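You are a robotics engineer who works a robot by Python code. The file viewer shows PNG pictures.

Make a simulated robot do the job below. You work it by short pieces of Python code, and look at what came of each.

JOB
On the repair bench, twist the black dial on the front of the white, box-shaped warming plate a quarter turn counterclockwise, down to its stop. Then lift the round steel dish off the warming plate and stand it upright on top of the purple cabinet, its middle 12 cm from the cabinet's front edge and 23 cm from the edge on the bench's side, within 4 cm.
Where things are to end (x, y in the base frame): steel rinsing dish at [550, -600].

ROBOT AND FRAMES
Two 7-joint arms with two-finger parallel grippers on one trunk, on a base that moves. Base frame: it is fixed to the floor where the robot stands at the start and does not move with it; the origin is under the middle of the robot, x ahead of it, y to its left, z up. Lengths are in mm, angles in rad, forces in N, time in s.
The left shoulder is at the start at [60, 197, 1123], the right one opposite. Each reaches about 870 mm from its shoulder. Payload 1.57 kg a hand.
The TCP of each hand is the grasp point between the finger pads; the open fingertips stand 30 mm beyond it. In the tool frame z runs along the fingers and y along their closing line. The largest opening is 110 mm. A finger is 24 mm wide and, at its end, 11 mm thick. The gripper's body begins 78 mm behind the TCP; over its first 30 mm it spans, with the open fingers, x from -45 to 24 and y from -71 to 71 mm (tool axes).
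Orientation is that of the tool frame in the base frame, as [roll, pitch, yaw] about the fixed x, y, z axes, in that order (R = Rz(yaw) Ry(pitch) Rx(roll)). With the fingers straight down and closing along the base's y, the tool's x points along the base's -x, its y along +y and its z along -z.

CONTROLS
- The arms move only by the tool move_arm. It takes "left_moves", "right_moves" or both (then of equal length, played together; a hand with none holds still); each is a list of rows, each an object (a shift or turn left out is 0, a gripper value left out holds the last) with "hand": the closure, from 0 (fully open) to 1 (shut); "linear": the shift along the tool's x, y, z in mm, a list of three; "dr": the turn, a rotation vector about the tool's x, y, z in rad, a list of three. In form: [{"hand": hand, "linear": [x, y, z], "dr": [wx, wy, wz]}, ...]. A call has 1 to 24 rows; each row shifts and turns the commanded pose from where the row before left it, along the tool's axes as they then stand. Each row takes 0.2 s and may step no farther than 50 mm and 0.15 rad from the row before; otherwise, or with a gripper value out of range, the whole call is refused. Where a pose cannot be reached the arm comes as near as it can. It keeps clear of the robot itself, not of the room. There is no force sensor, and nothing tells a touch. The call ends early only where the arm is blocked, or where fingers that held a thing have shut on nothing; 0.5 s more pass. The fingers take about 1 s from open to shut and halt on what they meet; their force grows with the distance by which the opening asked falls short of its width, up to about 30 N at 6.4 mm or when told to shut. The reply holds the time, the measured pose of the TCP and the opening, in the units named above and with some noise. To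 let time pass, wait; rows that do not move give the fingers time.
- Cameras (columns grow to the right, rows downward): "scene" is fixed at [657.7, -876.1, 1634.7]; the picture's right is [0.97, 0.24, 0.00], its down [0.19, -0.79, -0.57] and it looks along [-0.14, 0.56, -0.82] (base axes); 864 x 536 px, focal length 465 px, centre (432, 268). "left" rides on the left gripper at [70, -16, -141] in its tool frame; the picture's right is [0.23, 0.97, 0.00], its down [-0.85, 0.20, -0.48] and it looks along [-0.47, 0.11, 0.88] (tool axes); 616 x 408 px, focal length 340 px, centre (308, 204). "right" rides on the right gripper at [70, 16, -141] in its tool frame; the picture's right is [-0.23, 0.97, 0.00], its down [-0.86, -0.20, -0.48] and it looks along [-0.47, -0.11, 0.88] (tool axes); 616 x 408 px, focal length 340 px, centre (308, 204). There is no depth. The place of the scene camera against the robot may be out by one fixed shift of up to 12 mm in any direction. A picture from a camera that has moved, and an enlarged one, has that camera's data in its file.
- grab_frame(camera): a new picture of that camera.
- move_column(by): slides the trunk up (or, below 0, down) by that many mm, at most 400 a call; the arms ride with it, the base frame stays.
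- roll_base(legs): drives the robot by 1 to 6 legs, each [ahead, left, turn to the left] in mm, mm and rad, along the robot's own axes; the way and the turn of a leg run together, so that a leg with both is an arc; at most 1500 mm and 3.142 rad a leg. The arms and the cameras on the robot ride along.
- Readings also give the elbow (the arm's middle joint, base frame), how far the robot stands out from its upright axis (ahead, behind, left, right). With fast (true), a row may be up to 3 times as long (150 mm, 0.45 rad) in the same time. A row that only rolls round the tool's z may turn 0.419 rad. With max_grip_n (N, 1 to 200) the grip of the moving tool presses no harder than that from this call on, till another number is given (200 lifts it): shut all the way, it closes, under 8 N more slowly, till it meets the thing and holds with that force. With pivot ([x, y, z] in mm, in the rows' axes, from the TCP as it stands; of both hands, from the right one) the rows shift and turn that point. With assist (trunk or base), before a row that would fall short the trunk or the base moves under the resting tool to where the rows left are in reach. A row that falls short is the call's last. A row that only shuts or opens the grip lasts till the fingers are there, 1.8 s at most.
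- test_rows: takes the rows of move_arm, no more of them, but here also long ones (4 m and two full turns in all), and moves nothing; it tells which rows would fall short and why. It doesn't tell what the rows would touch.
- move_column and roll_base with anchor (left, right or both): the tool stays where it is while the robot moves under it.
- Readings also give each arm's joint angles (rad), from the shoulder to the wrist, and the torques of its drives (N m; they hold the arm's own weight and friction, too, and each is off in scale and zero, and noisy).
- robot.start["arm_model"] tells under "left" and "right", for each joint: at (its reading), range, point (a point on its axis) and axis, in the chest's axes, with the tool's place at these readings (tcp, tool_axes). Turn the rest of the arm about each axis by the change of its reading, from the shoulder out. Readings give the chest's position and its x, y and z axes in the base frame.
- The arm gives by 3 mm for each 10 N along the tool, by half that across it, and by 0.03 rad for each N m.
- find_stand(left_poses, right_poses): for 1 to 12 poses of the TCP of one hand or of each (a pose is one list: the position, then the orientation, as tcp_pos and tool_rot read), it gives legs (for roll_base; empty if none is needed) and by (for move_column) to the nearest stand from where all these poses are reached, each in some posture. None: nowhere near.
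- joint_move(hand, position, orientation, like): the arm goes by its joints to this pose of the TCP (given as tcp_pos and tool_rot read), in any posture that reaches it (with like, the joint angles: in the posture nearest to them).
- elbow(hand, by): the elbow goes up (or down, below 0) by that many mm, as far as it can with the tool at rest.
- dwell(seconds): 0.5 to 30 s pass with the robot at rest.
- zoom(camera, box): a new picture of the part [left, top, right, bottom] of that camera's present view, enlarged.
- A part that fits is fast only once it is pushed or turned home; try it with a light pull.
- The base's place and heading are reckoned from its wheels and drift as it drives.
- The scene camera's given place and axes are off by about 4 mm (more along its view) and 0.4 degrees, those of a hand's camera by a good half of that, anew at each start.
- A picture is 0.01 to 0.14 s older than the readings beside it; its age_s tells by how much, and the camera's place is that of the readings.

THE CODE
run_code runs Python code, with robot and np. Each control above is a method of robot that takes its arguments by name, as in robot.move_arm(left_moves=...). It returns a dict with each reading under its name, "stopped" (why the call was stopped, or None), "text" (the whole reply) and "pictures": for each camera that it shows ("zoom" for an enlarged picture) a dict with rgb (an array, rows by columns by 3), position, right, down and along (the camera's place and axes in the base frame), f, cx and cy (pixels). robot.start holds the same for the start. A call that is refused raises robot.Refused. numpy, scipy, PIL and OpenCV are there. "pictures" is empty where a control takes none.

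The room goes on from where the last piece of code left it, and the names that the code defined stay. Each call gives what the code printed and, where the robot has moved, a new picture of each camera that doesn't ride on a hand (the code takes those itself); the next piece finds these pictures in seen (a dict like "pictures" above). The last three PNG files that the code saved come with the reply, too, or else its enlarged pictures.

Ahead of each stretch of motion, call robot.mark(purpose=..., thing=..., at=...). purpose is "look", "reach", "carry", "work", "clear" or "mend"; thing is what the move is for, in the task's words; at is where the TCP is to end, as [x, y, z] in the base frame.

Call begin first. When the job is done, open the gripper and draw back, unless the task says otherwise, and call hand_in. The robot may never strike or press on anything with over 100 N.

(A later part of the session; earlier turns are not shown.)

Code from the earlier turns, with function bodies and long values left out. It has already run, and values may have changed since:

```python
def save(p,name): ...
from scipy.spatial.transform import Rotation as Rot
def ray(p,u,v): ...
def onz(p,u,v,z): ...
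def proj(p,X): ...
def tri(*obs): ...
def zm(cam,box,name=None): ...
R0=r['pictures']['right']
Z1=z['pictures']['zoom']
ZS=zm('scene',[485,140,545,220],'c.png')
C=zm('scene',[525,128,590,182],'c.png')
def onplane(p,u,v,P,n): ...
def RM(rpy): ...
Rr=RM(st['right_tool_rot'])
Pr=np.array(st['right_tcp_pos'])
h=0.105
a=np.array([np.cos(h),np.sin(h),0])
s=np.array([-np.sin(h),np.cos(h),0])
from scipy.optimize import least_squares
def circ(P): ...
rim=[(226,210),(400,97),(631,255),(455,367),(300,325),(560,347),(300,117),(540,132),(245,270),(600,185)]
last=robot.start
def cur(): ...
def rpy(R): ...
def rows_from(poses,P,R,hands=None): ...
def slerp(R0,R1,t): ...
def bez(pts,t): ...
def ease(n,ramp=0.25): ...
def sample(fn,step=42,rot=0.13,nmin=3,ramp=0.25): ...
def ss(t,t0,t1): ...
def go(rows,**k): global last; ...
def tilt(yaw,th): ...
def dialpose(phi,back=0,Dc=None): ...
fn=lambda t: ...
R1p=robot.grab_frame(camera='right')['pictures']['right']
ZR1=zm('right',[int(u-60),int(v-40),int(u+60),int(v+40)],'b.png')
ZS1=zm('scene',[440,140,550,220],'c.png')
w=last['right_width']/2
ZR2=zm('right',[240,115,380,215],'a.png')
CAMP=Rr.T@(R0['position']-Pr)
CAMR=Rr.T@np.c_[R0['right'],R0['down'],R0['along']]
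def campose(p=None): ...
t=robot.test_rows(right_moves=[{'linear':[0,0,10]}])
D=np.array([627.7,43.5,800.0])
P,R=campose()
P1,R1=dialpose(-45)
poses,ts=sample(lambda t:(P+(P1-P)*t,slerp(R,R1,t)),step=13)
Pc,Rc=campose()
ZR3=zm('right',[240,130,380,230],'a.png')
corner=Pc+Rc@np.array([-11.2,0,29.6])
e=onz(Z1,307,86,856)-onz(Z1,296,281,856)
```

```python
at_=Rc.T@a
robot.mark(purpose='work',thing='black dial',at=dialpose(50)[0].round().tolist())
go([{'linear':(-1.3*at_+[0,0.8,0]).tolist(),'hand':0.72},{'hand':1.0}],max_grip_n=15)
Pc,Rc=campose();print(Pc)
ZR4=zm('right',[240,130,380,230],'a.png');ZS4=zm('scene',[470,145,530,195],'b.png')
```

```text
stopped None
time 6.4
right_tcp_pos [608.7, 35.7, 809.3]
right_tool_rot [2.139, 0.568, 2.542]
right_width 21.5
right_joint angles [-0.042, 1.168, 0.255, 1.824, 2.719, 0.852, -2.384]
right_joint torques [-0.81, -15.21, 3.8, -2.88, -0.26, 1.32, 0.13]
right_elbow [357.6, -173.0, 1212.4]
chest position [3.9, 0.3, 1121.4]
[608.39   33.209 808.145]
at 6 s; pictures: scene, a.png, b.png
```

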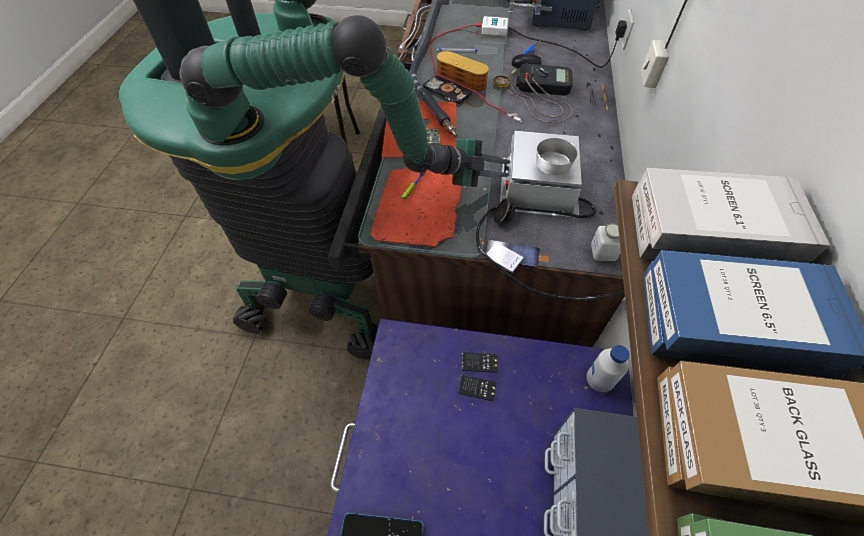

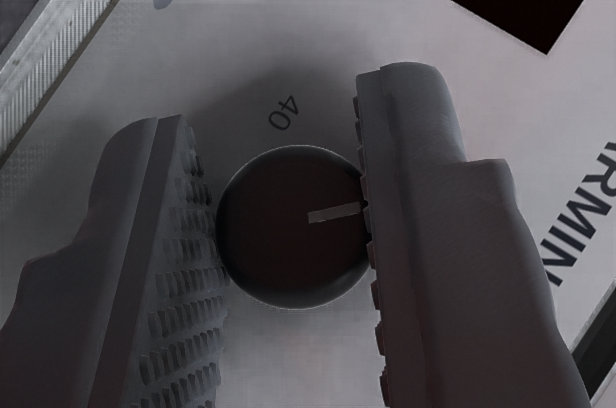

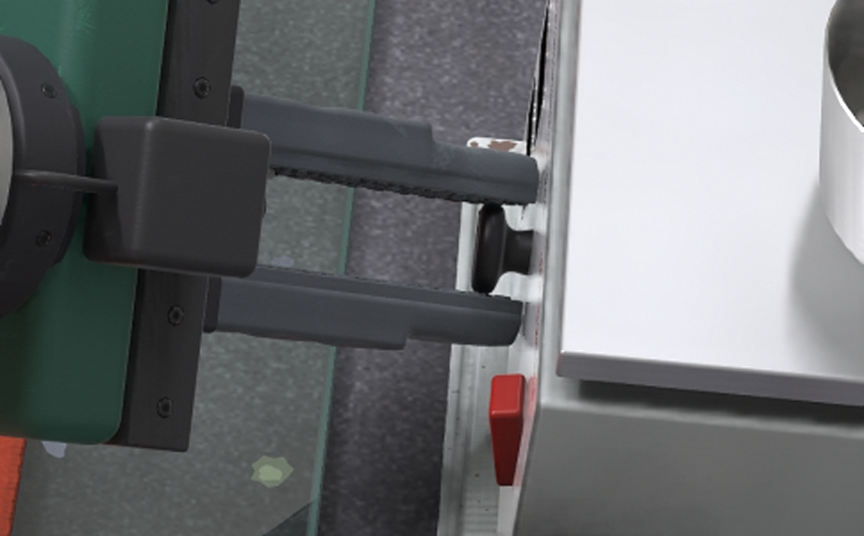

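```python
corner=Pc+Rc@np.array([-11.2,0,29.6])
X=onplane(ZR4,298,227,corner-9.4*a,a);piv=Rc.T@(X-Pc);piv[1]=0;print(piv)
at_=Rc.T@a
n=20;d=np.diff(np.r_[0,ease(n,0.22)])*np.radians(95)
rows=[{'dr':(-at_*x).tolist(),'linear':(-at_*(0.25 if i<4 else 0)).tolist()} for i,x in enumerate(d)]
print(d.max(),robot.test_rows(right_moves=rows,pivot=piv.tolist())['text'])
go(rows,pivot=piv.tolist())
Pc,Rc=campose();print(Pc,Pc+Rc@piv,X)
R5=robot.grab_frame(camera='right')['pictures']['right'];save(R5,'c.png')
ZR5=zm('right',[240,130,380,230],'a.png');ZS5=zm('scene',[440,125,550,215],'b.png')
```

```text
[-4.73   0.    22.755]
0.09851488508336594 right hand would fall short: row 4, 5, 6, 7, 8, 9, 10, 11, 12, 13, 14, 15, 16, 17, 18, 19 (row 4: the arm would meet the robot's body; short by 1.0 mm and 0.07 rad; another posture of the arm reaches the last pose; with assist the robot looks for a place from which the rows are in reach)
stopped None
time 7.7
right_tcp_pos [608.1, 35.9, 812.0]
right_tool_rot [2.321, 0.679, 2.646]
right_width 21.3
right_joint angles [-0.435, 1.086, -0.122, 1.848, 2.866, 0.833, -2.213]
right_joint torques [-0.45, -14.99, 0.13, -2.91, 0.14, 1.21, 0.2]
right_elbow [326.1, -77.4, 1237.8]
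chest position [2.5, 2.3, 1121.3]
[608.385  33.695 809.052] [628.107  41.965 799.952] [627.95   43.188 800.526]
at 8 s; pictures: scene, c.png, a.png, b.png
```

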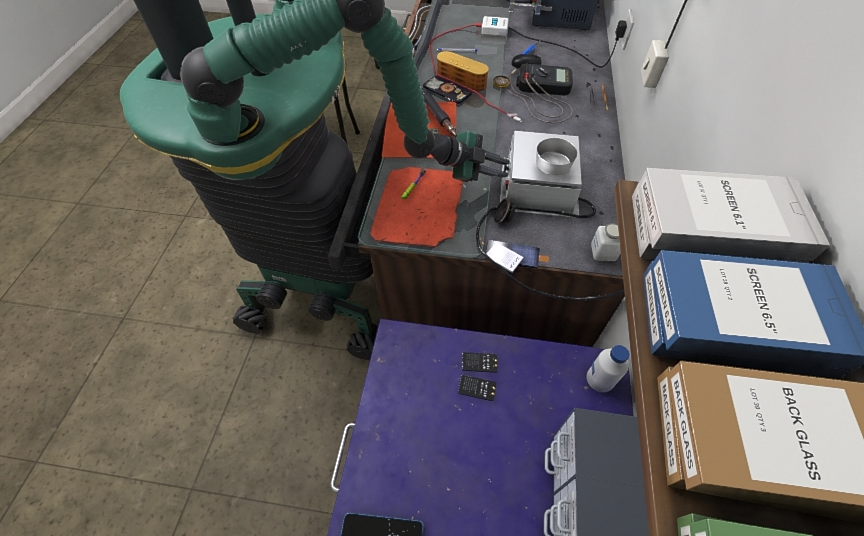

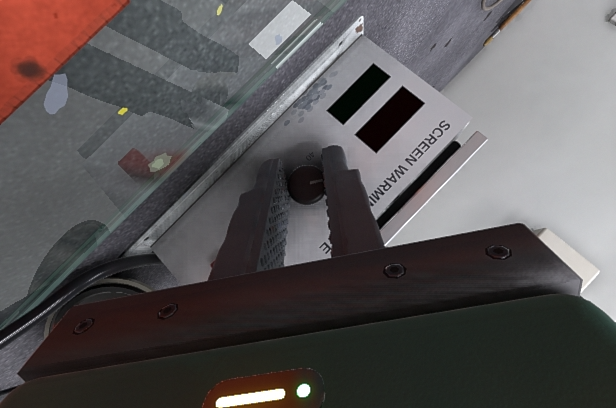

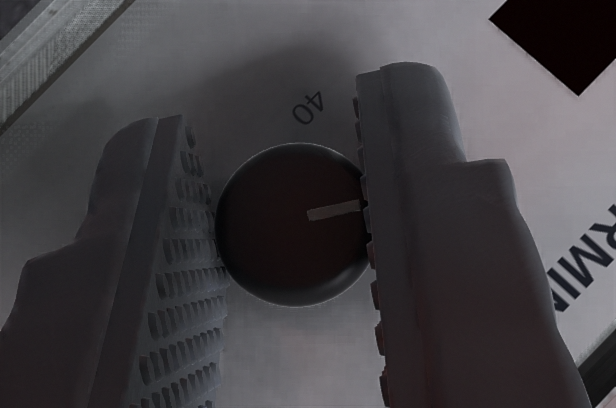

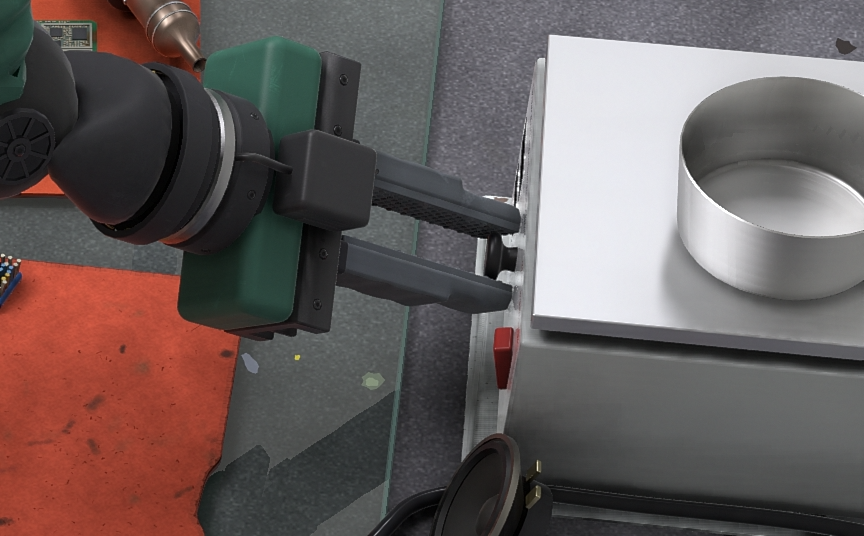

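```python
print(last['text'])
AM=robot.start['arm_model']['right']
def fk(q,chest=np.array([2.5,0.5,1120.])):
    Rt=np.eye(3);t=np.zeros(3);el=None
    for i in range(7):
        p=np.array(AM['point'][i]);ax=np.array(AM['axis'][i]);ax=ax/np.linalg.norm(ax)
        if i==3: el=Rt@p+t
        Ri=Rot.from_rotvec(ax*(q[i]-AM['at'][i])).as_matrix()
        t=Rt@(p-Ri@p)+t;Rt=Rt@Ri
    return Rt@np.array(AM['tcp'])+t+chest,Rt@np.array(AM['tool_axes']).T,el+chest
q0=np.array(last['right_joint angles']);print(fk(q0)[0],rpy(fk(q0)[1]),fk(q0)[2])
def ik(P,R,q):
    def res(x):
        p,r,_=fk(x);return np.r_[(p-P),300*Rot.from_matrix(R.T@r).as_rotvec(),(x-q)*np.array([1,1,1,1,.3,.3,.3])]
    return least_squares(res,q).x
def sim(poses,q):
    for P,R in poses:
        q=ik(P,R,q);print(q.round(2),fk(q)[2].round())
    return q
Pc,Rc=campose()
phi0=np.degrees(np.arctan2(-Rc[:,2]@s,-Rc[2,2]));print('phi',phi0,'theta',np.degrees(np.arccos(Rc[:,2]@a)))
Dv=Pc+Rc@piv
def dp(phi,th,Dc=None):
    R=Rot.from_rotvec(-a*np.radians(phi)).as_matrix()@tilt(h,np.radians(th));return (Dv if Dc is None else Dc)-R@piv,R
for th in (62,66,70):
    poses=[dp(phi0,40+(th-40)*e) for e in (.25,.5,.75,1)]+[dp(phi0+(50-phi0)*e,th) for e in ease(20,0.2)]
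    print(th,robot.test_rows(right_moves=rows_from(poses,Pc,Rc))['text'])
sim(poses,q0)
```

```text
time: 7.7
left_tcp_pos: [395.9, 397.7, 1078.8]
left_tool_rot: [3.141, -0.002, -3.141]
left_width: 110.0
left_joint angles: [0.562, 0.182, 0.021, 1.817, -0.003, 1.143, -0.539]
left_joint torques: [-0.63, -9.92, 1.38, -4.67, 0.03, -0.09, -0.17]
left_elbow: [138.1, 245.6, 1419.9]
right_tcp_pos: [608.1, 35.9, 812.0]
right_tool_rot: [2.321, 0.679, 2.646]
right_width: 21.3
right_joint angles: [-0.435, 1.086, -0.122, 1.848, 2.866, 0.833, -2.213]
right_joint torques: [-0.45, -14.99, 0.13, -2.91, 0.14, 1.21, 0.2]
right_elbow: [326.1, -77.4, 1237.8]
right hand out of reach, approached as far as the arm can: row 4 (row 4: the arm would meet the robot's body; short by 1.0 mm and 0.052 rad)
right joints allow a turn about the tool's z of: [5.236, 0.0]
trunk travel left (down, up): [-618.0, 372.0]
robot x, y, heading: [-2.2, -2.0, -0.003]
stands out: [639.0, 290.0, 470.0, 285.0]
chest position: [2.5, 2.3, 1121.3]
chest axes: [[1.0, -0.0001, -0.0027], [0.0, 1.0, -0.001], [0.0027, 0.001, 1.0]]
[607.232  36.773 813.763] [2.314 0.68  2.645] [ 326.547  -78.365 1234.979]
phi -34.27266897072421 theta 39.95462956443422
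62 right hand would fall short: row 11, 17 (row 11: the arm would meet the robot's body; short by 2.0 mm and 0.087 rad; no clear posture reaches the last pose from here; it does with the base 71.0 mm ahead and 71.0 to the left and the trunk moved by -150.0; it does with the tool turned by [0.436, 0.227, 0.157] rad about the base axes; with assist the robot looks for a place from which the rows are in reach)
66 every row is in reach
70 right hand would fall short: row 10, 21 (row 10: the arm would meet the robot's body; short by 2.0 mm and 0.07 rad; no clear posture reaches the last pose from here; it does with the base 71.0 mm ahead and 71.0 to the left and the trunk moved by -150.0; it does with the tool turned by [0.471, 0.192, 0.122] rad about the base axes; with assist the robot looks for a place from which the rows are in reach)
[-0.39  1.06 -0.14  1.79  2.6   0.7  -2.02] [ 329.  -91. 1243.]
[-0.36  1.04 -0.16  1.71  2.25  0.6  -1.73] [ 330. -102. 1248.]
[-0.34  1.05 -0.17  1.6   1.85  0.59 -1.36] [ 334. -108. 1245.]
[-0.32  1.08 -0.2   1.46  1.48  0.67 -1.  ] [ 339. -112. 1236.]
[-0.33  1.08 -0.2   1.46  1.47  0.65 -0.99] [ 338. -110. 1237.]
[-0.35  1.07 -0.2   1.47  1.41  0.6  -0.94] [ 335. -106. 1241.]
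[-0.37  1.05 -0.2   1.47  1.31  0.53 -0.85] [ 330.  -99. 1246.]
[-0.41  1.03 -0.2   1.46  1.16  0.47 -0.71] [ 324.  -90. 1250.]
[-0.46  1.03 -0.21  1.44  0.97  0.42 -0.52] [ 319.  -79. 1252.]
[-0.51  1.03 -0.23  1.42  0.76  0.4  -0.3 ] [ 313.  -66. 1252.]
[-0.56  1.04 -0.25  1.39  0.54  0.4  -0.08] [ 307.  -53. 1249.]
[-0.61  1.06 -0.28  1.36  0.33  0.43  0.13] [ 301.  -40. 1245.]
[-0.65  1.08 -0.3   1.31  0.15  0.48  0.31] [ 297.  -29. 1238.]
[-0.69  1.11 -0.31  1.26 -0.    0.54  0.46] [ 293.  -19. 1230.]
[-0.72  1.14 -0.31  1.2  -0.13  0.62  0.57] [ 290.   -9. 1220.]
[-0.75  1.18 -0.31  1.13 -0.23  0.7   0.65] [ 289.   -1. 1207.]
[-0.77  1.23 -0.31  1.05 -0.31  0.8   0.71] [ 287.    6. 1192.]
[-0.78  1.29 -0.31  0.96 -0.37  0.9   0.74] [ 287.   12. 1175.]
[-0.79  1.36 -0.3   0.84 -0.43  1.01  0.76] [ 287.   17. 1154.]
[-0.8   1.44 -0.3   0.71 -0.48  1.13  0.75] [ 287.   19. 1128.]
[-0.79  1.55 -0.3   0.51 -0.52  1.27  0.72] [ 287.   16. 1092.]
[-0.77  1.7  -0.3   0.23 -0.55  1.43  0.66] [ 287.    6. 1047.]
[-0.78  1.72 -0.32  0.23 -0.56  1.45  0.66] [ 284.    7. 1043.]
[-0.79  1.72 -0.34  0.23 -0.55  1.45  0.66] [ 283.    8. 1042.]
at 8 s; pictures: scene
```

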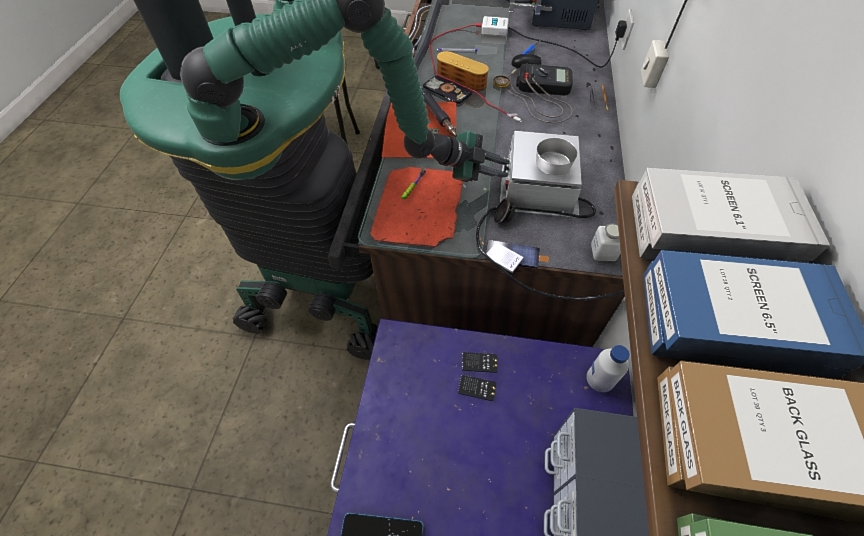

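```python
def plan(ph1,th,n=18):
    A_=[dp(phi0+(ph1-phi0)*e,40+(th-40)*e) for e in ease(6,0.3)]
    B_=[dp(ph1+85*e,th) for e in ease(n,0.2)]
    return A_,B_
for ph1 in (-34.3,-38,-42):
    for th in (58,60,62,64,66,68):
        A_,B_=plan(ph1,th)
        print(ph1,th,robot.test_rows(right_moves=rows_from(A_+B_,Pc,Rc))['text'][:110])
# speaker top and gripper body size
print('speaker',tri((ZS,378,388),(R5,110,280)))
for uv in [(582,282),(521,223),(67,309),(18,378)]:
    X=onplane(R5,*uv,Pc+Rc[:,0]*20,Rc[:,0]);print(Rc.T@(X-Pc))
sp=[(378,388),(397,440),(300,490),(330,420)]
print([ ((onplane(ZS,*uv,[642,-89,785],[np.cos(-0.3),np.sin(-0.3),-0.3])).round()) for uv in sp])
SP=zm('scene',[480,190,530,230],'a.png');SPR=zm('right',[60,210,230,320],'b.png')
```

```text
-34.3 58 right hand would fall short: row 13, 14, 15, 16, 17, 18, 19, 20, 21, 22, 23 (row 13: the arm would meet the ro
-34.3 60 right hand would fall short: row 18 (row 18: the arm would meet the robot's body; short by 2.0 mm and 0.105 ra
-34.3 62 right hand would fall short: row 12 (row 12: the arm would meet the robot's body; short by 1.0 mm and 0.07 rad
-34.3 64 right hand would fall short: row 12, 19 (row 12: the arm would meet the robot's body; short by 2.0 mm and 0.10
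-34.3 66 every row is in reach
-34.3 68 every row is in reach
-38 58 right hand would fall short: row 13, 14, 15, 16, 17, 18, 19, 20, 21, 22, 23 (row 13: the arm would meet the ro
-38 60 right hand would fall short: row 18 (row 18: the arm would meet the robot's body; short by 2.0 mm and 0.105 ra
-38 62 right hand would fall short: row 13 (row 13: the arm would meet the robot's body; short by 2.0 mm and 0.105 ra
-38 64 every row is in reach
-38 66 right hand would fall short: row 12, 20 (row 12: the arm would meet the robot's body; short by 1.0 mm and 0.05
-38 68 right hand would fall short: row 12, 21 (row 12: the arm would meet the robot's body; short by 1.0 mm and 0.07
-42 58 right hand would fall short: row 14, 15, 16, 17, 18, 19, 20, 21, 22, 23 (row 14: the arm would meet the robot'
-42 60 every row is in reach
-42 62 every row is in reach
-42 64 right hand would fall short: row 13, 19 (row 13: the arm would meet the robot's body; short by 2.0 mm and 0.07
-42 66 right hand would fall short: row 13, 21 (row 13: the arm would meet the robot's body; short by 2.0 mm and 0.10
-42 68 right hand would fall short: row 21 (row 21: the arm would meet the robot's body; short by 2.0 mm and 0.087 ra
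speaker (array([637.2, -53.8, 774. ]), [17.7, 17.7])
[ 20.     55.66  -94.207]
[ 20.     55.769 -74.556]
[ 20.    -58.451 -75.021]
[ 20.    -56.093 -94.883]
[array([  727., -6314.,  7188.]), array([ 658., -513., 1253.]), array([  723., -2528.,  3446.]), array([  678., -1512.,  2301.])]
at 8 s; pictures: scene, a.png, b.png
```

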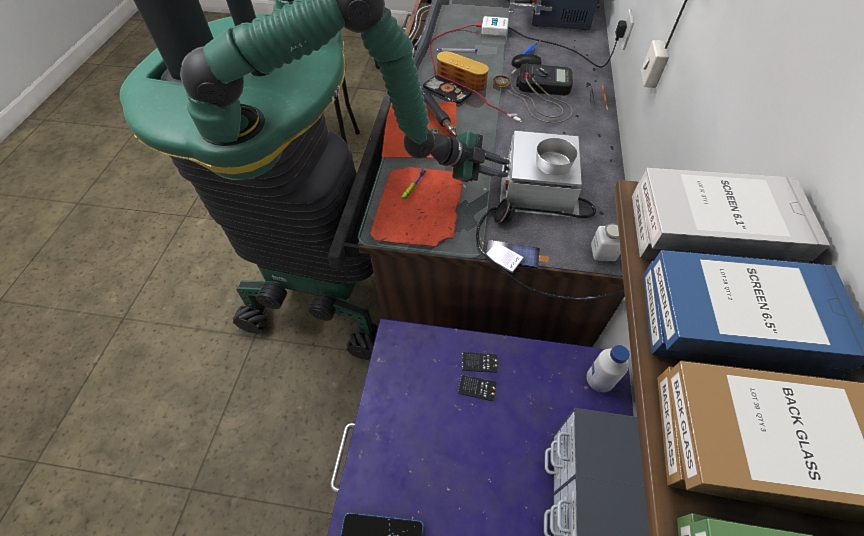

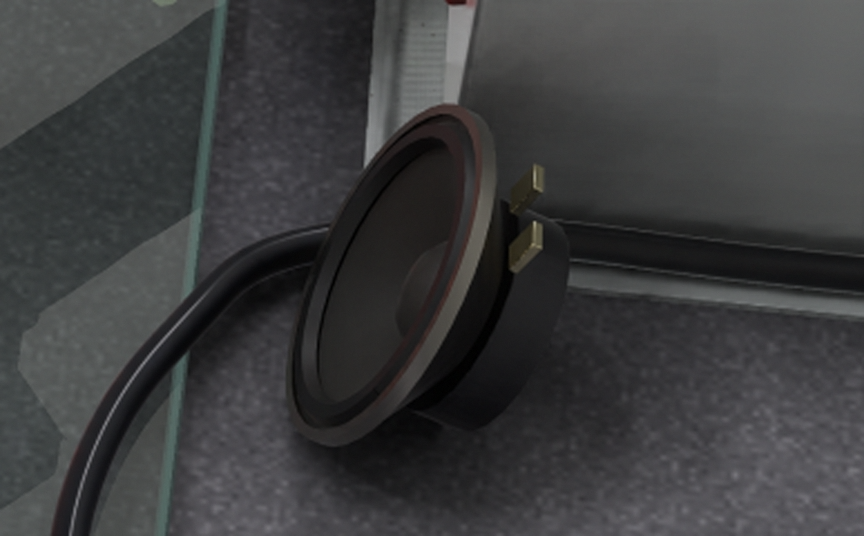

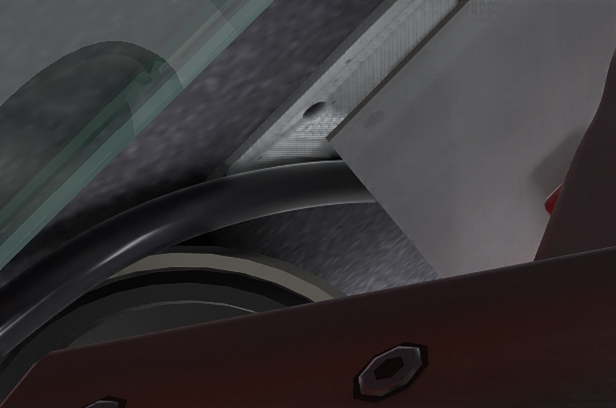

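```python
A_,B_=plan(-38,64)
rows=[{'hand':0.72}]+rows_from(A_,Pc,Rc)
t=robot.test_rows(right_moves=rows)['text'];print(t)
assert t.startswith('every')
robot.mark(purpose='mend',thing='black dial',at=A_[-1][0].round().tolist())
go(rows)
Pc,Rc=campose();print(Pc,Pc+Rc@piv,X)
ZR6=zm('right',[240,130,380,230],'a.png');ZS6=zm('scene',[460,140,540,205],'b.png')
print(proj(ZR6,Pc+Rc@piv))
```

```text
every row is in reach
stopped None
time 9.8
right_tcp_pos [615.0, 31.4, 817.1]
right_tool_rot [2.42, 0.348, 2.952]
right_width 30.7
right_joint angles [-0.119, 1.059, 0.077, 1.585, 1.688, 0.511, -1.36]
right_joint torques [-0.55, -15.65, 1.53, -4.46, 0.26, 0.77, 0.15]
right_elbow [346.7, -158.2, 1245.4]
chest position [3.4, 0.3, 1121.4]
[614.623  28.686 815.797] [627.621  41.479 801.39 ] [530.521 -46.626 814.962]
[296.328 227.408]
at 10 s; pictures: scene, a.png, b.png
```

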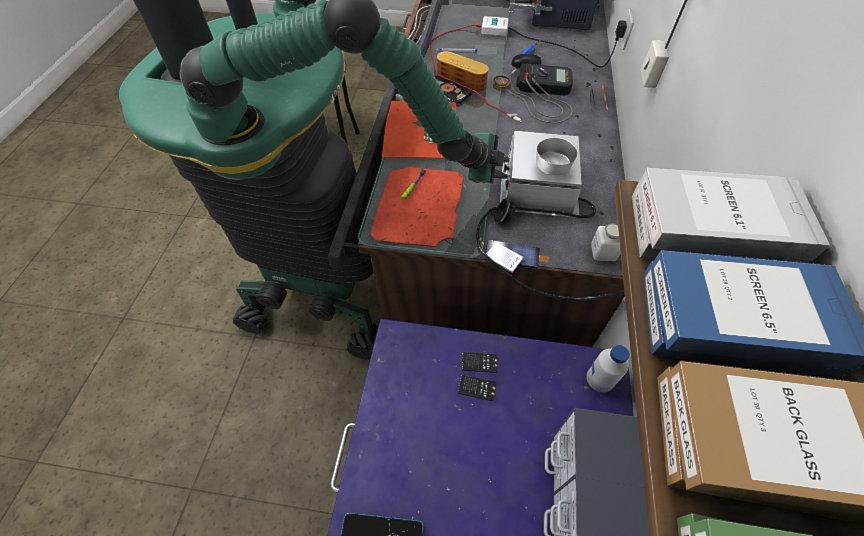

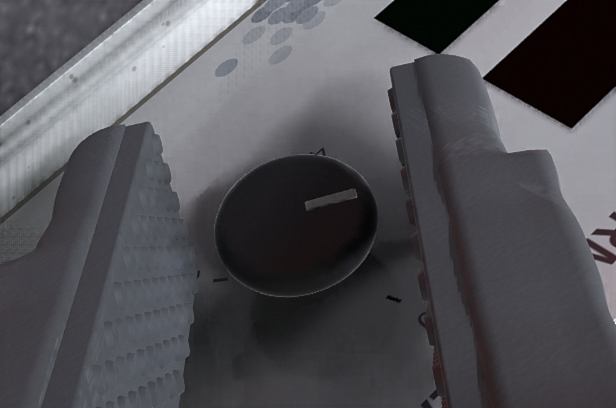

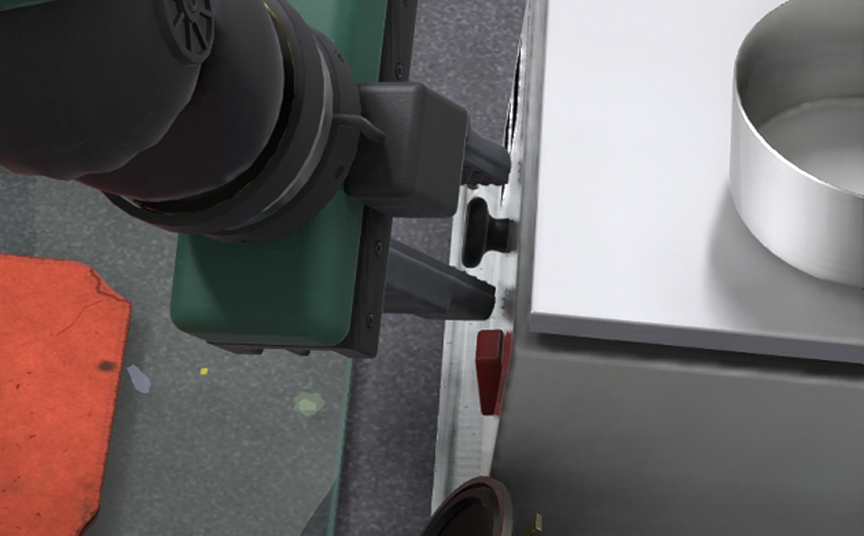

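```python
def markang(p,uv0,uv1):
    m0=onplane(p,*uv0,D-3*a,a);m1=onplane(p,*uv1,D-3*a,a);return np.degrees(np.arctan2((m1-m0)@s,(m1-m0)[2]))
print(markang(ZR6,(305,206),(356,193)))
at_=Rc.T@a;print(at_)
def turnrows(deg,n):
    d=np.diff(np.r_[0,ease(n,0.2)])*np.radians(deg)
    return [{'hand':1.0}]+[{'dr':(-at_*x).tolist()} for x in d]
for n in (14,15,16,17,18,19,20,22):
    print(n,robot.test_rows(right_moves=turnrows(85,n),pivot=piv.tolist())['text'][:140])
```

```text
54.49350265143331
[-0.898  0.001  0.44 ]
14 right hand would fall short: row 7 (row 7: the arm would meet the robot's body; short by 1.0 mm and 0.07 rad; no clear posture reaches the l
15 right hand would fall short: row 8 (row 8: the arm would meet the robot's body; short by 2.0 mm and 0.122 rad; no clear posture reaches the 
16 every row is in reach
17 right hand would fall short: row 9 (row 9: the arm would meet the robot's body; short by 2.0 mm and 0.105 rad; no clear posture reaches the 
18 every row is in reach
19 right hand would fall short: row 10 (row 10: the arm would meet the robot's body; short by 2.0 mm and 0.087 rad; no clear posture reaches th
20 every row is in reach
22 right hand would fall short: row 11 (row 11: the arm would meet the robot's body; short by 2.0 mm and 0.07 rad; no clear posture reaches the
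at 10 s; pictures: scene
```

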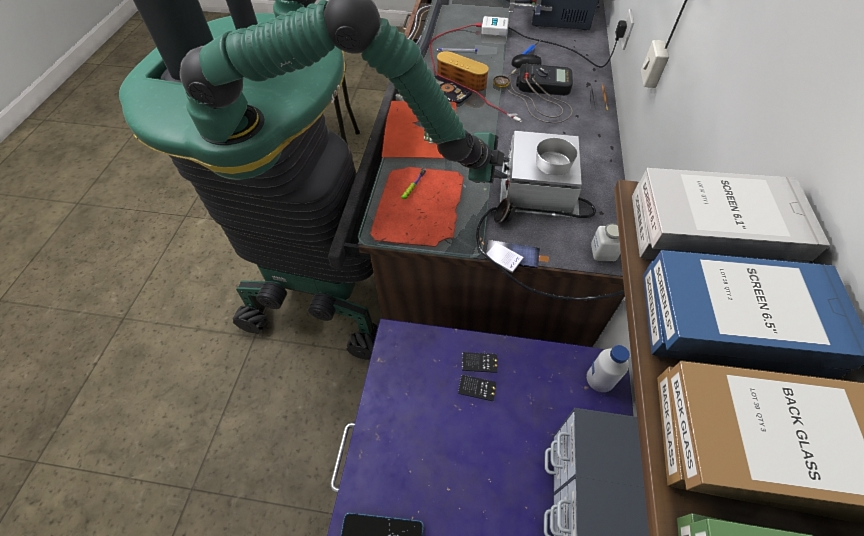

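```python
robot.mark(purpose='work',thing='black dial',at=dp(47,64)[0].round().tolist())
rows=turnrows(85,18)
assert robot.test_rows(right_moves=rows,pivot=piv.tolist())['text'].startswith('every')
go(rows,pivot=piv.tolist())
print([l for l in last['text'].split('\n') if 'reach' in l or 'short' in l])
Pc,Rc=campose();print(Pc,Pc+Rc@piv,'phi',np.degrees(np.arctan2(-Rc[:,2]@s,-Rc[2,2])))
R7=robot.grab_frame(camera='right')['pictures']['right'];save(R7,'c.png')
ZR7=zm('right',[240,130,380,230],'a.png');ZS7=zm('scene',[460,120,560,205],'b.png')
```

```text
stopped None
time 18.0
right_tcp_pos [612.0, 56.5, 816.1]
right_tool_rot [-2.321, 0.329, -2.707]
right_width 21.7
right_joint angles [-0.457, 1.524, 0.752, 0.82, -1.717, 1.468, 1.051]
right_joint torques [-0.03, -16.43, 3.54, -2.36, -0.29, 0.15, -0.01]
right_elbow [328.2, -37.0, 1111.8]
chest position [1.8, 2.2, 1121.5]
[]
[612.248  56.721 816.955] [627.925  45.686 803.817] phi 43.85188112461523
at 18 s; pictures: scene, c.png, a.png, b.png
```

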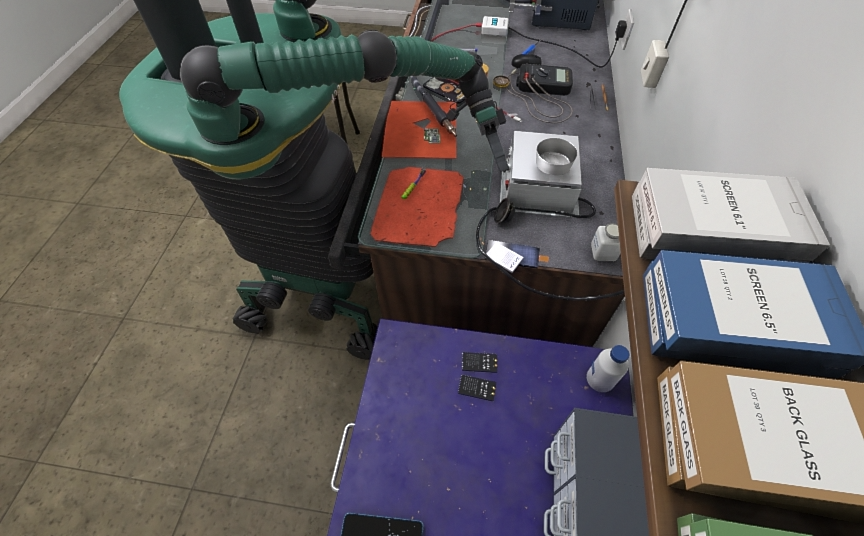

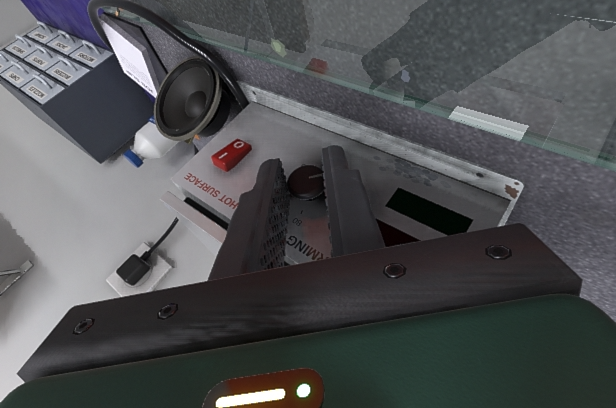

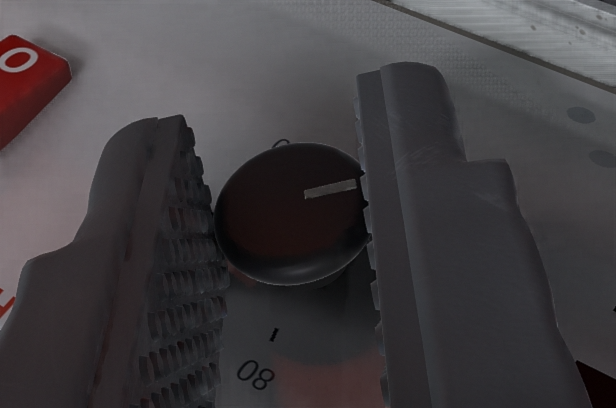

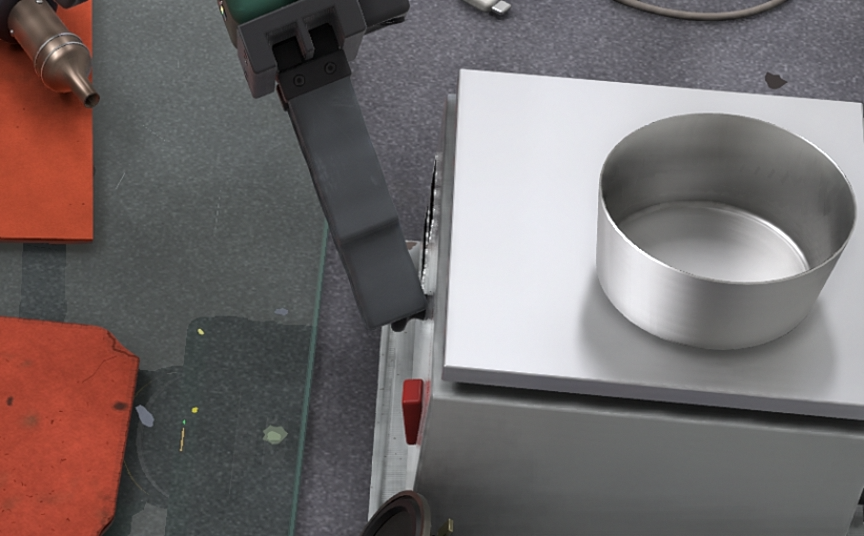

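```python
import cv2
def fitmark(p,uv0,uv1):
    g=p['rgb'].astype(float).mean(2);uv0=np.array(uv0,float);uv1=np.array(uv1,float)
    vv,uu=np.mgrid[:g.shape[0],:g.shape[1]];e=(uv1-uv0);L=np.linalg.norm(e);e/=L
    t=(uu-uv0[0])*e[0]+(vv-uv0[1])*e[1];n=-(uu-uv0[0])*e[1]+(vv-uv0[1])*e[0]
    m=(t>0.12*L)&(t<0.88*L)&(abs(n)<0.22*L);lo,hi=np.percentile(g[m],15),np.percentile(g[m],75)
    wgt=np.clip((g-lo)/(hi-lo)*2-0.5,0,1)*m
    k=np.polyfit(t[m],n[m],1,w=np.sqrt(wgt[m]));nn=np.array([-e[1],e[0]])
    return markang(p,uv0+nn*k[1],uv1+nn*(k[1]+k[0]*L))
print(fitmark(ZR1,(310,199),(362,188)),fitmark(ZR3,(313,216),(365,206)),fitmark(ZR6,(305,206),(356,193)),fitmark(ZR7,(305,194),(356,184)))
R6=campose(ZR6)[1];print('phi6',np.degrees(np.arctan2(-R6[:,2]@s,-R6[2,2])))
print('roll of closing line',np.degrees(np.arctan2(R6[:,1]@s,R6[2,1])),np.degrees(np.arctan2(Rc[:,1]@s,Rc[2,1])))
print('plate corners',onz(ZS7,460,69,856),onz(ZS7,445,366,856),onz(Z1,307,86,856),onz(Z1,296,281,856))
ZR8=zm('right',[275,160,345,206],'a.png')
```

```text
45.17321606370529 44.734499910978535 54.25930797557209 134.54454665369323
phi6 -38.28021317041936
roll of closing line 51.68053115068987 133.87101546828822
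plate corners [631.95  125.835 856.   ] [650.282 -46.762 856.   ] [632.5   126.249 856.   ] [650.216 -47.219 856.   ]
at 18 s; pictures: a.png
```

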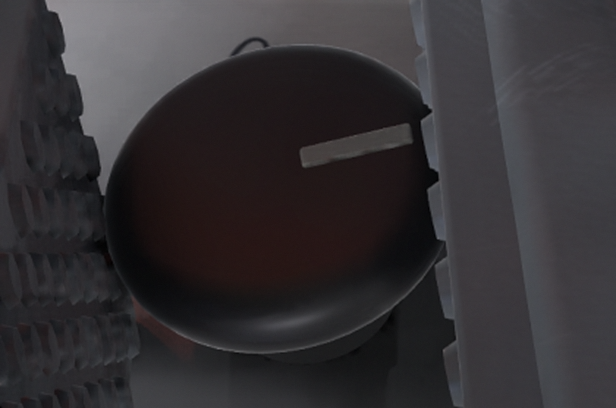

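```python
DISH=np.array([741,25,896.])
Rd=tilt(0.2,np.radians(58));Rp=tilt(-0.2,np.radians(58))
P,R=campose();Ppre=DISH-75*Rd[:,2]
def fingerpts(P,R,w):
    q=np.array([[x,sg*(w/2+y),z] for x in (-12,12) for sg in(-1,1) for y in (0,13) for z in np.linspace(-78,30,13)]+[[x,y,-78] for x in(-45,24) for y in(-71,0,71)])
    return P+q@R.T
def clear(P,R,w):
    Q=fingerpts(P,R,w);L=np.c_[(Q-D)@a,(Q-D)@s,Q[:,2]]
    lo=np.array([11,-95,757]);hi=np.array([180,85,856])
    dbox=np.linalg.norm(np.maximum(0,np.maximum(lo-L,L-hi)),axis=1).min()
    rr=np.linalg.norm(Q[:,:2]-DISH[:2],axis=1)
    dd=np.hypot(np.maximum(0,rr-48),np.maximum(0,Q[:,2]-898)).min()
    return round(dbox),round(dd)
fn=lambda t:(bez([P,P-50*R[:,2]-22*a,np.array([600,30,965.]),Ppre],t),slerp(R,Rd,ss(t,0.08,0.95)))
poses,ts=sample(fn,step=30,rot=0.12)
hands=[0.68*(1-ss(t,0.3,0.8)) for t in ts]
for (p_,r_),hd in zip(poses,hands): print(p_.round(),round(hd,2),clear(p_,r_,110*(1-hd)),(r_.T@(D-p_)).round())
rows=[{'hand':0.68}]+rows_from(poses,P,R,hands)
rest=rows_from([(DISH,Rd),(DISH+[-15,-10,60],Rd),(np.array([640,-250,950.]),slerp(Rd,Rp,.5)),(np.array([560,-570,850.]),Rp),(np.array([551,-602,702.]),Rp)],Ppre,Rd)
print(len(rows),robot.test_rows(right_moves=rows+rest)['text'])
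```

```text
[606.  60. 822.] 0.68 (6, 59) [-5.  2. 34.]
[595.  64. 840.] 0.68 (17, 70) [-7.  9. 54.]
[591.  62. 865.] 0.68 (20, 73) [ 0. 20. 74.]
[594.  57. 884.] 0.6 (18, 69) [11. 26. 87.]
[601.  52. 902.] 0.45 (16, 62) [25. 29. 98.]
[611.  45. 918.] 0.27 (28, 54) [ 42.  30. 108.]
[625.  38. 934.] 0.1 (38, 48) [ 63.  28. 115.]
[646.  30. 949.] 0.0 (56, 44) [ 90.  27. 117.]
[673.  22. 958.] 0.0 (69, 40) [117.  31. 113.]
[694.  18. 960.] 0.0 (72, 35) [135.  38. 104.]
[702.  17. 960.] 0.0 (72, 34) [142.  41. 100.]
12 every row is in reach
at 18 s; pictures: scene
```

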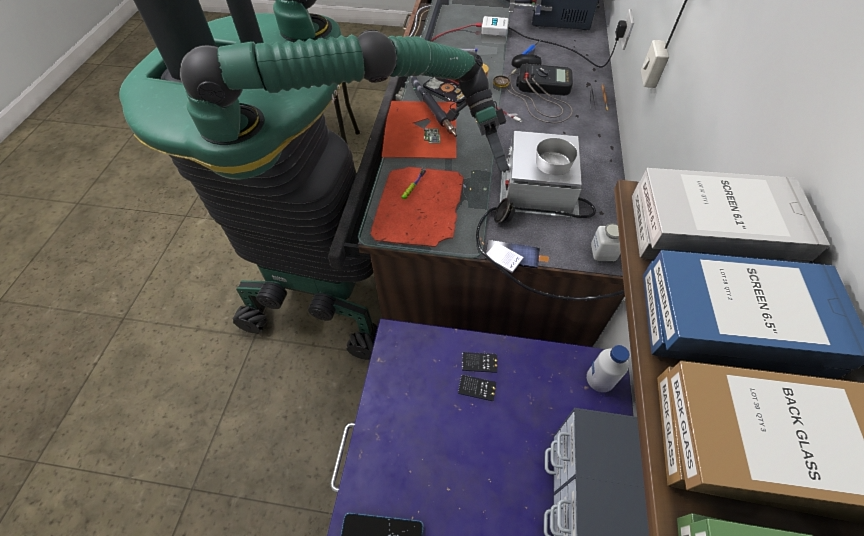

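```python
robot.mark(purpose='clear',thing='black dial',at=P.round().tolist())
go(rows[:1])
ZR9=zm('right',[240,130,380,230],'a.png')
P,R=campose()
poses,ts=sample(fn,step=30,rot=0.12)
rows=rows_from(poses,P,R,[0.68*(1-ss(t,0.3,0.8)) for t in ts])
t=robot.test_rows(right_moves=rows+rest)['text'];print(t)
assert t.startswith('every')
robot.mark(purpose='reach',thing='round steel dish',at=DISH.tolist())
go(rows)
Pc,Rc=campose();print(Pc,Ppre,rpy(Rc),rpy(Rd))
R10=robot.grab_frame(camera='right')['pictures']['right'];save(R10,'b.png')
ZS10=zm('scene',[480,90,610,215],'c.png')
```

```text
stopped None
time 18.5
right_tcp_pos [611.2, 58.2, 814.0]
right_tool_rot [-2.323, 0.319, -2.707]
right_width 35.9
right_joint angles [-0.463, 1.531, 0.752, 0.805, -1.71, 1.471, 1.037]
right_joint torques [-0.12, -18.18, 3.39, -3.29, -0.77, 0.49, 0.03]
right_elbow [327.5, -32.6, 1107.9]
chest position [2.0, 2.2, 1121.4]
every row is in reach
stopped None
time 21.2
right_tcp_pos [701.9, 16.2, 960.6]
right_tool_rot [3.141, 0.558, -2.943]
right_width 109.6
right_joint angles [0.216, 1.213, 1.189, 1.229, -1.524, 0.951, 0.869]
right_joint torques [0.17, -15.7, 7.28, -2.74, -0.49, -0.7, 0.13]
right_elbow [355.6, -229.5, 1220.9]
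chest position [3.1, 0.9, 1121.3]
[701.972  13.581 960.887] [702.048  17.104 959.604] [ 3.141  0.562 -2.942] [-3.142  0.559 -2.942]
at 21 s; pictures: scene, a.png, b.png, c.png
```

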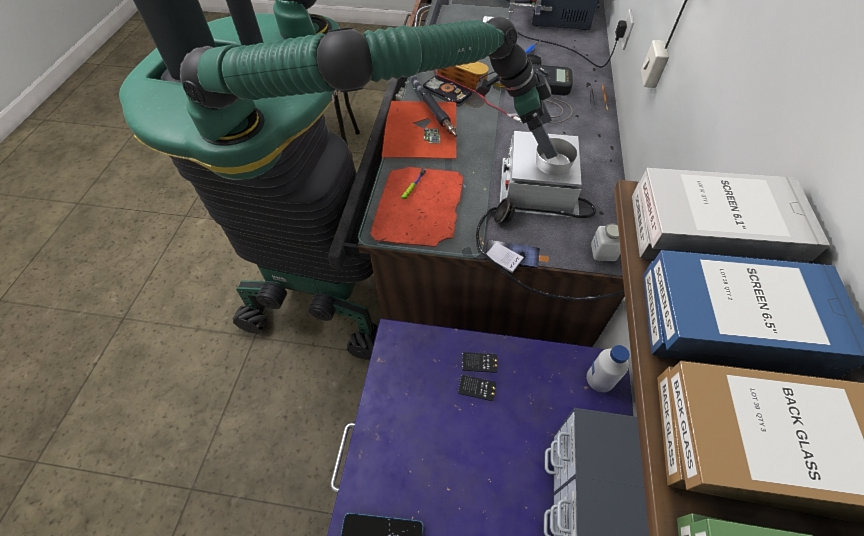

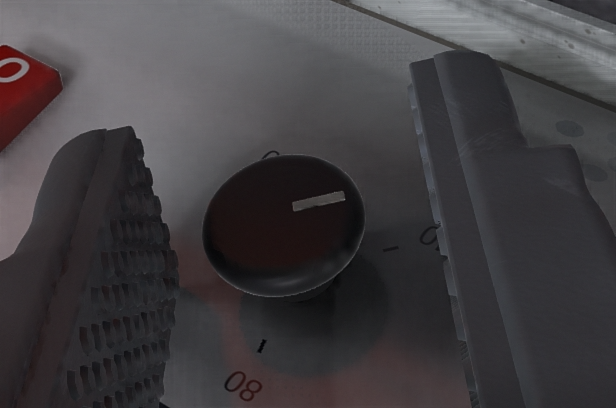

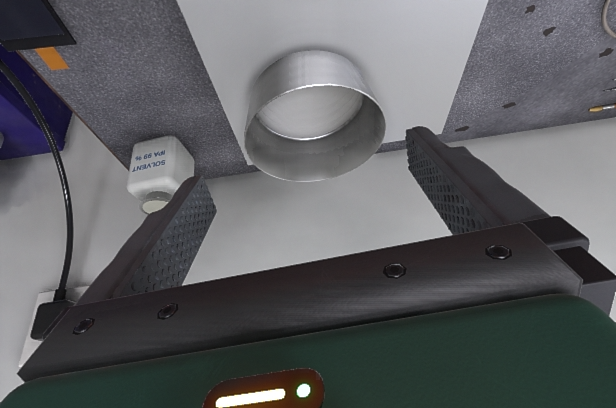

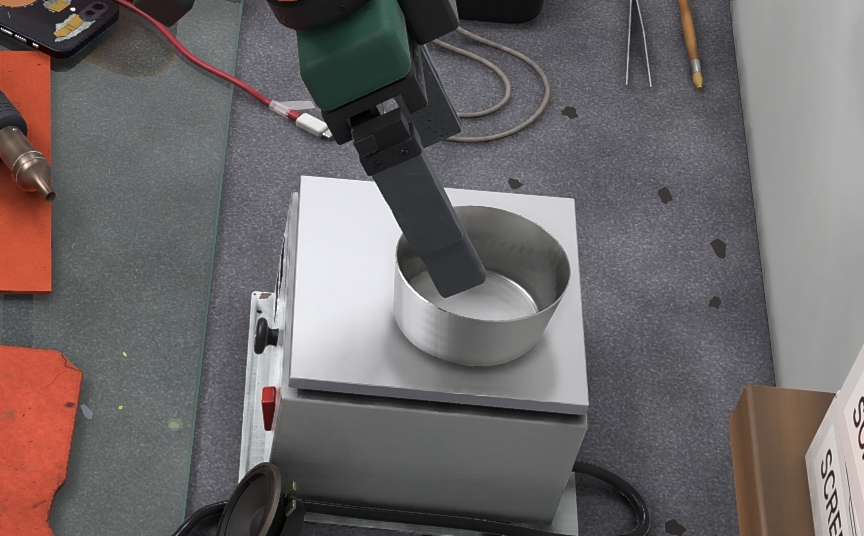

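```python
print('mark',fitmark(ZR9,(293,207),(344,196)))
rim2=[(244,142),(305,84),(385,128),(315,181),(262,103),(360,93),(262,168),(368,161)]
for zz in (890,893,896,899,902): print(zz,circ([onz(R10,*uv,zz) for uv in rim2]),circ([onz(C,*uv,zz) for uv in rim]))
print('plate corner',tri((R10,248,165),(ZS10,588,405)))
ZR10=zm('right',[200,40,430,195],'a.png')
```

```text
mark 134.4436908492194
890 (array([746.5,  29.4]), np.float64(48.5), np.float64(1.31)) (array([741.6,  32.5]), np.float64(47.9), np.float64(0.38))
893 (array([743. ,  28.9]), np.float64(47.5), np.float64(1.28)) (array([741.2,  28.8]), np.float64(47.7), np.float64(0.38))
896 (array([739.4,  28.4]), np.float64(46.6), np.float64(1.26)) (array([740.9,  25.2]), np.float64(47.5), np.float64(0.38))
899 (array([735.9,  27.9]), np.float64(45.6), np.float64(1.23)) (array([740.5,  21.5]), np.float64(47.3), np.float64(0.38))
902 (array([732.3,  27.4]), np.float64(44.6), np.float64(1.21)) (array([740.2,  17.9]), np.float64(47.1), np.float64(0.38))
plate corner (array([812.1, -25.9, 853.9]), [0.9, 0.9])
at 21 s; pictures: a.png
```

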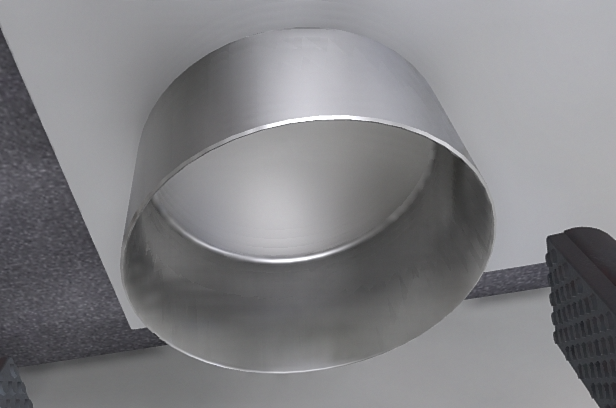

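```python
rim3=[(120,268),(330,115),(495,225),(280,373),(160,186),(240,131),(430,134),(478,178),(450,312),(375,354),(170,346)]
print(circ([onz(ZR10,*uv,893.5) for uv in rim3]))
c_=circ([onz(ZR10,*uv,893.5) for uv in rim3])[0]
assert np.linalg.norm(c_-[742,28.7])<3
DISH=np.array([741.7,c_[1],894.])
P,R=campose()
poses,ts=sample(lambda t:(bez([P,DISH-45*Rd[:,2],DISH-25*Rd[:,2],DISH],t),slerp(R,Rd,t)),step=19)
rows=rows_from(poses,P,R)
assert robot.test_rows(right_moves=rows)['text'].startswith('every')
go(rows)
Pc,Rc=campose();print(Pc)
R11=robot.grab_frame(camera='right')['pictures']['right'];save(R11,'a.png')
ZS11=zm('scene',[500,105,600,200],'b.png')
```

```text
(array([742.7,  28.5]), np.float64(47.3), np.float64(0.42))
stopped None
time 22.7
right_tcp_pos [741.0, 32.8, 893.0]
right_tool_rot [-3.14, 0.558, -2.943]
right_width 109.6
right_joint angles [0.052, 1.396, 1.114, 0.913, -1.522, 0.878, 0.744]
right_joint torques [0.36, -18.21, 6.08, -2.64, -0.44, -0.76, 0.11]
right_elbow [366.1, -183.5, 1161.6]
chest position [3.3, 1.2, 1121.3]
[742.072  31.382 892.177]
at 23 s; pictures: scene, a.png, b.png
```

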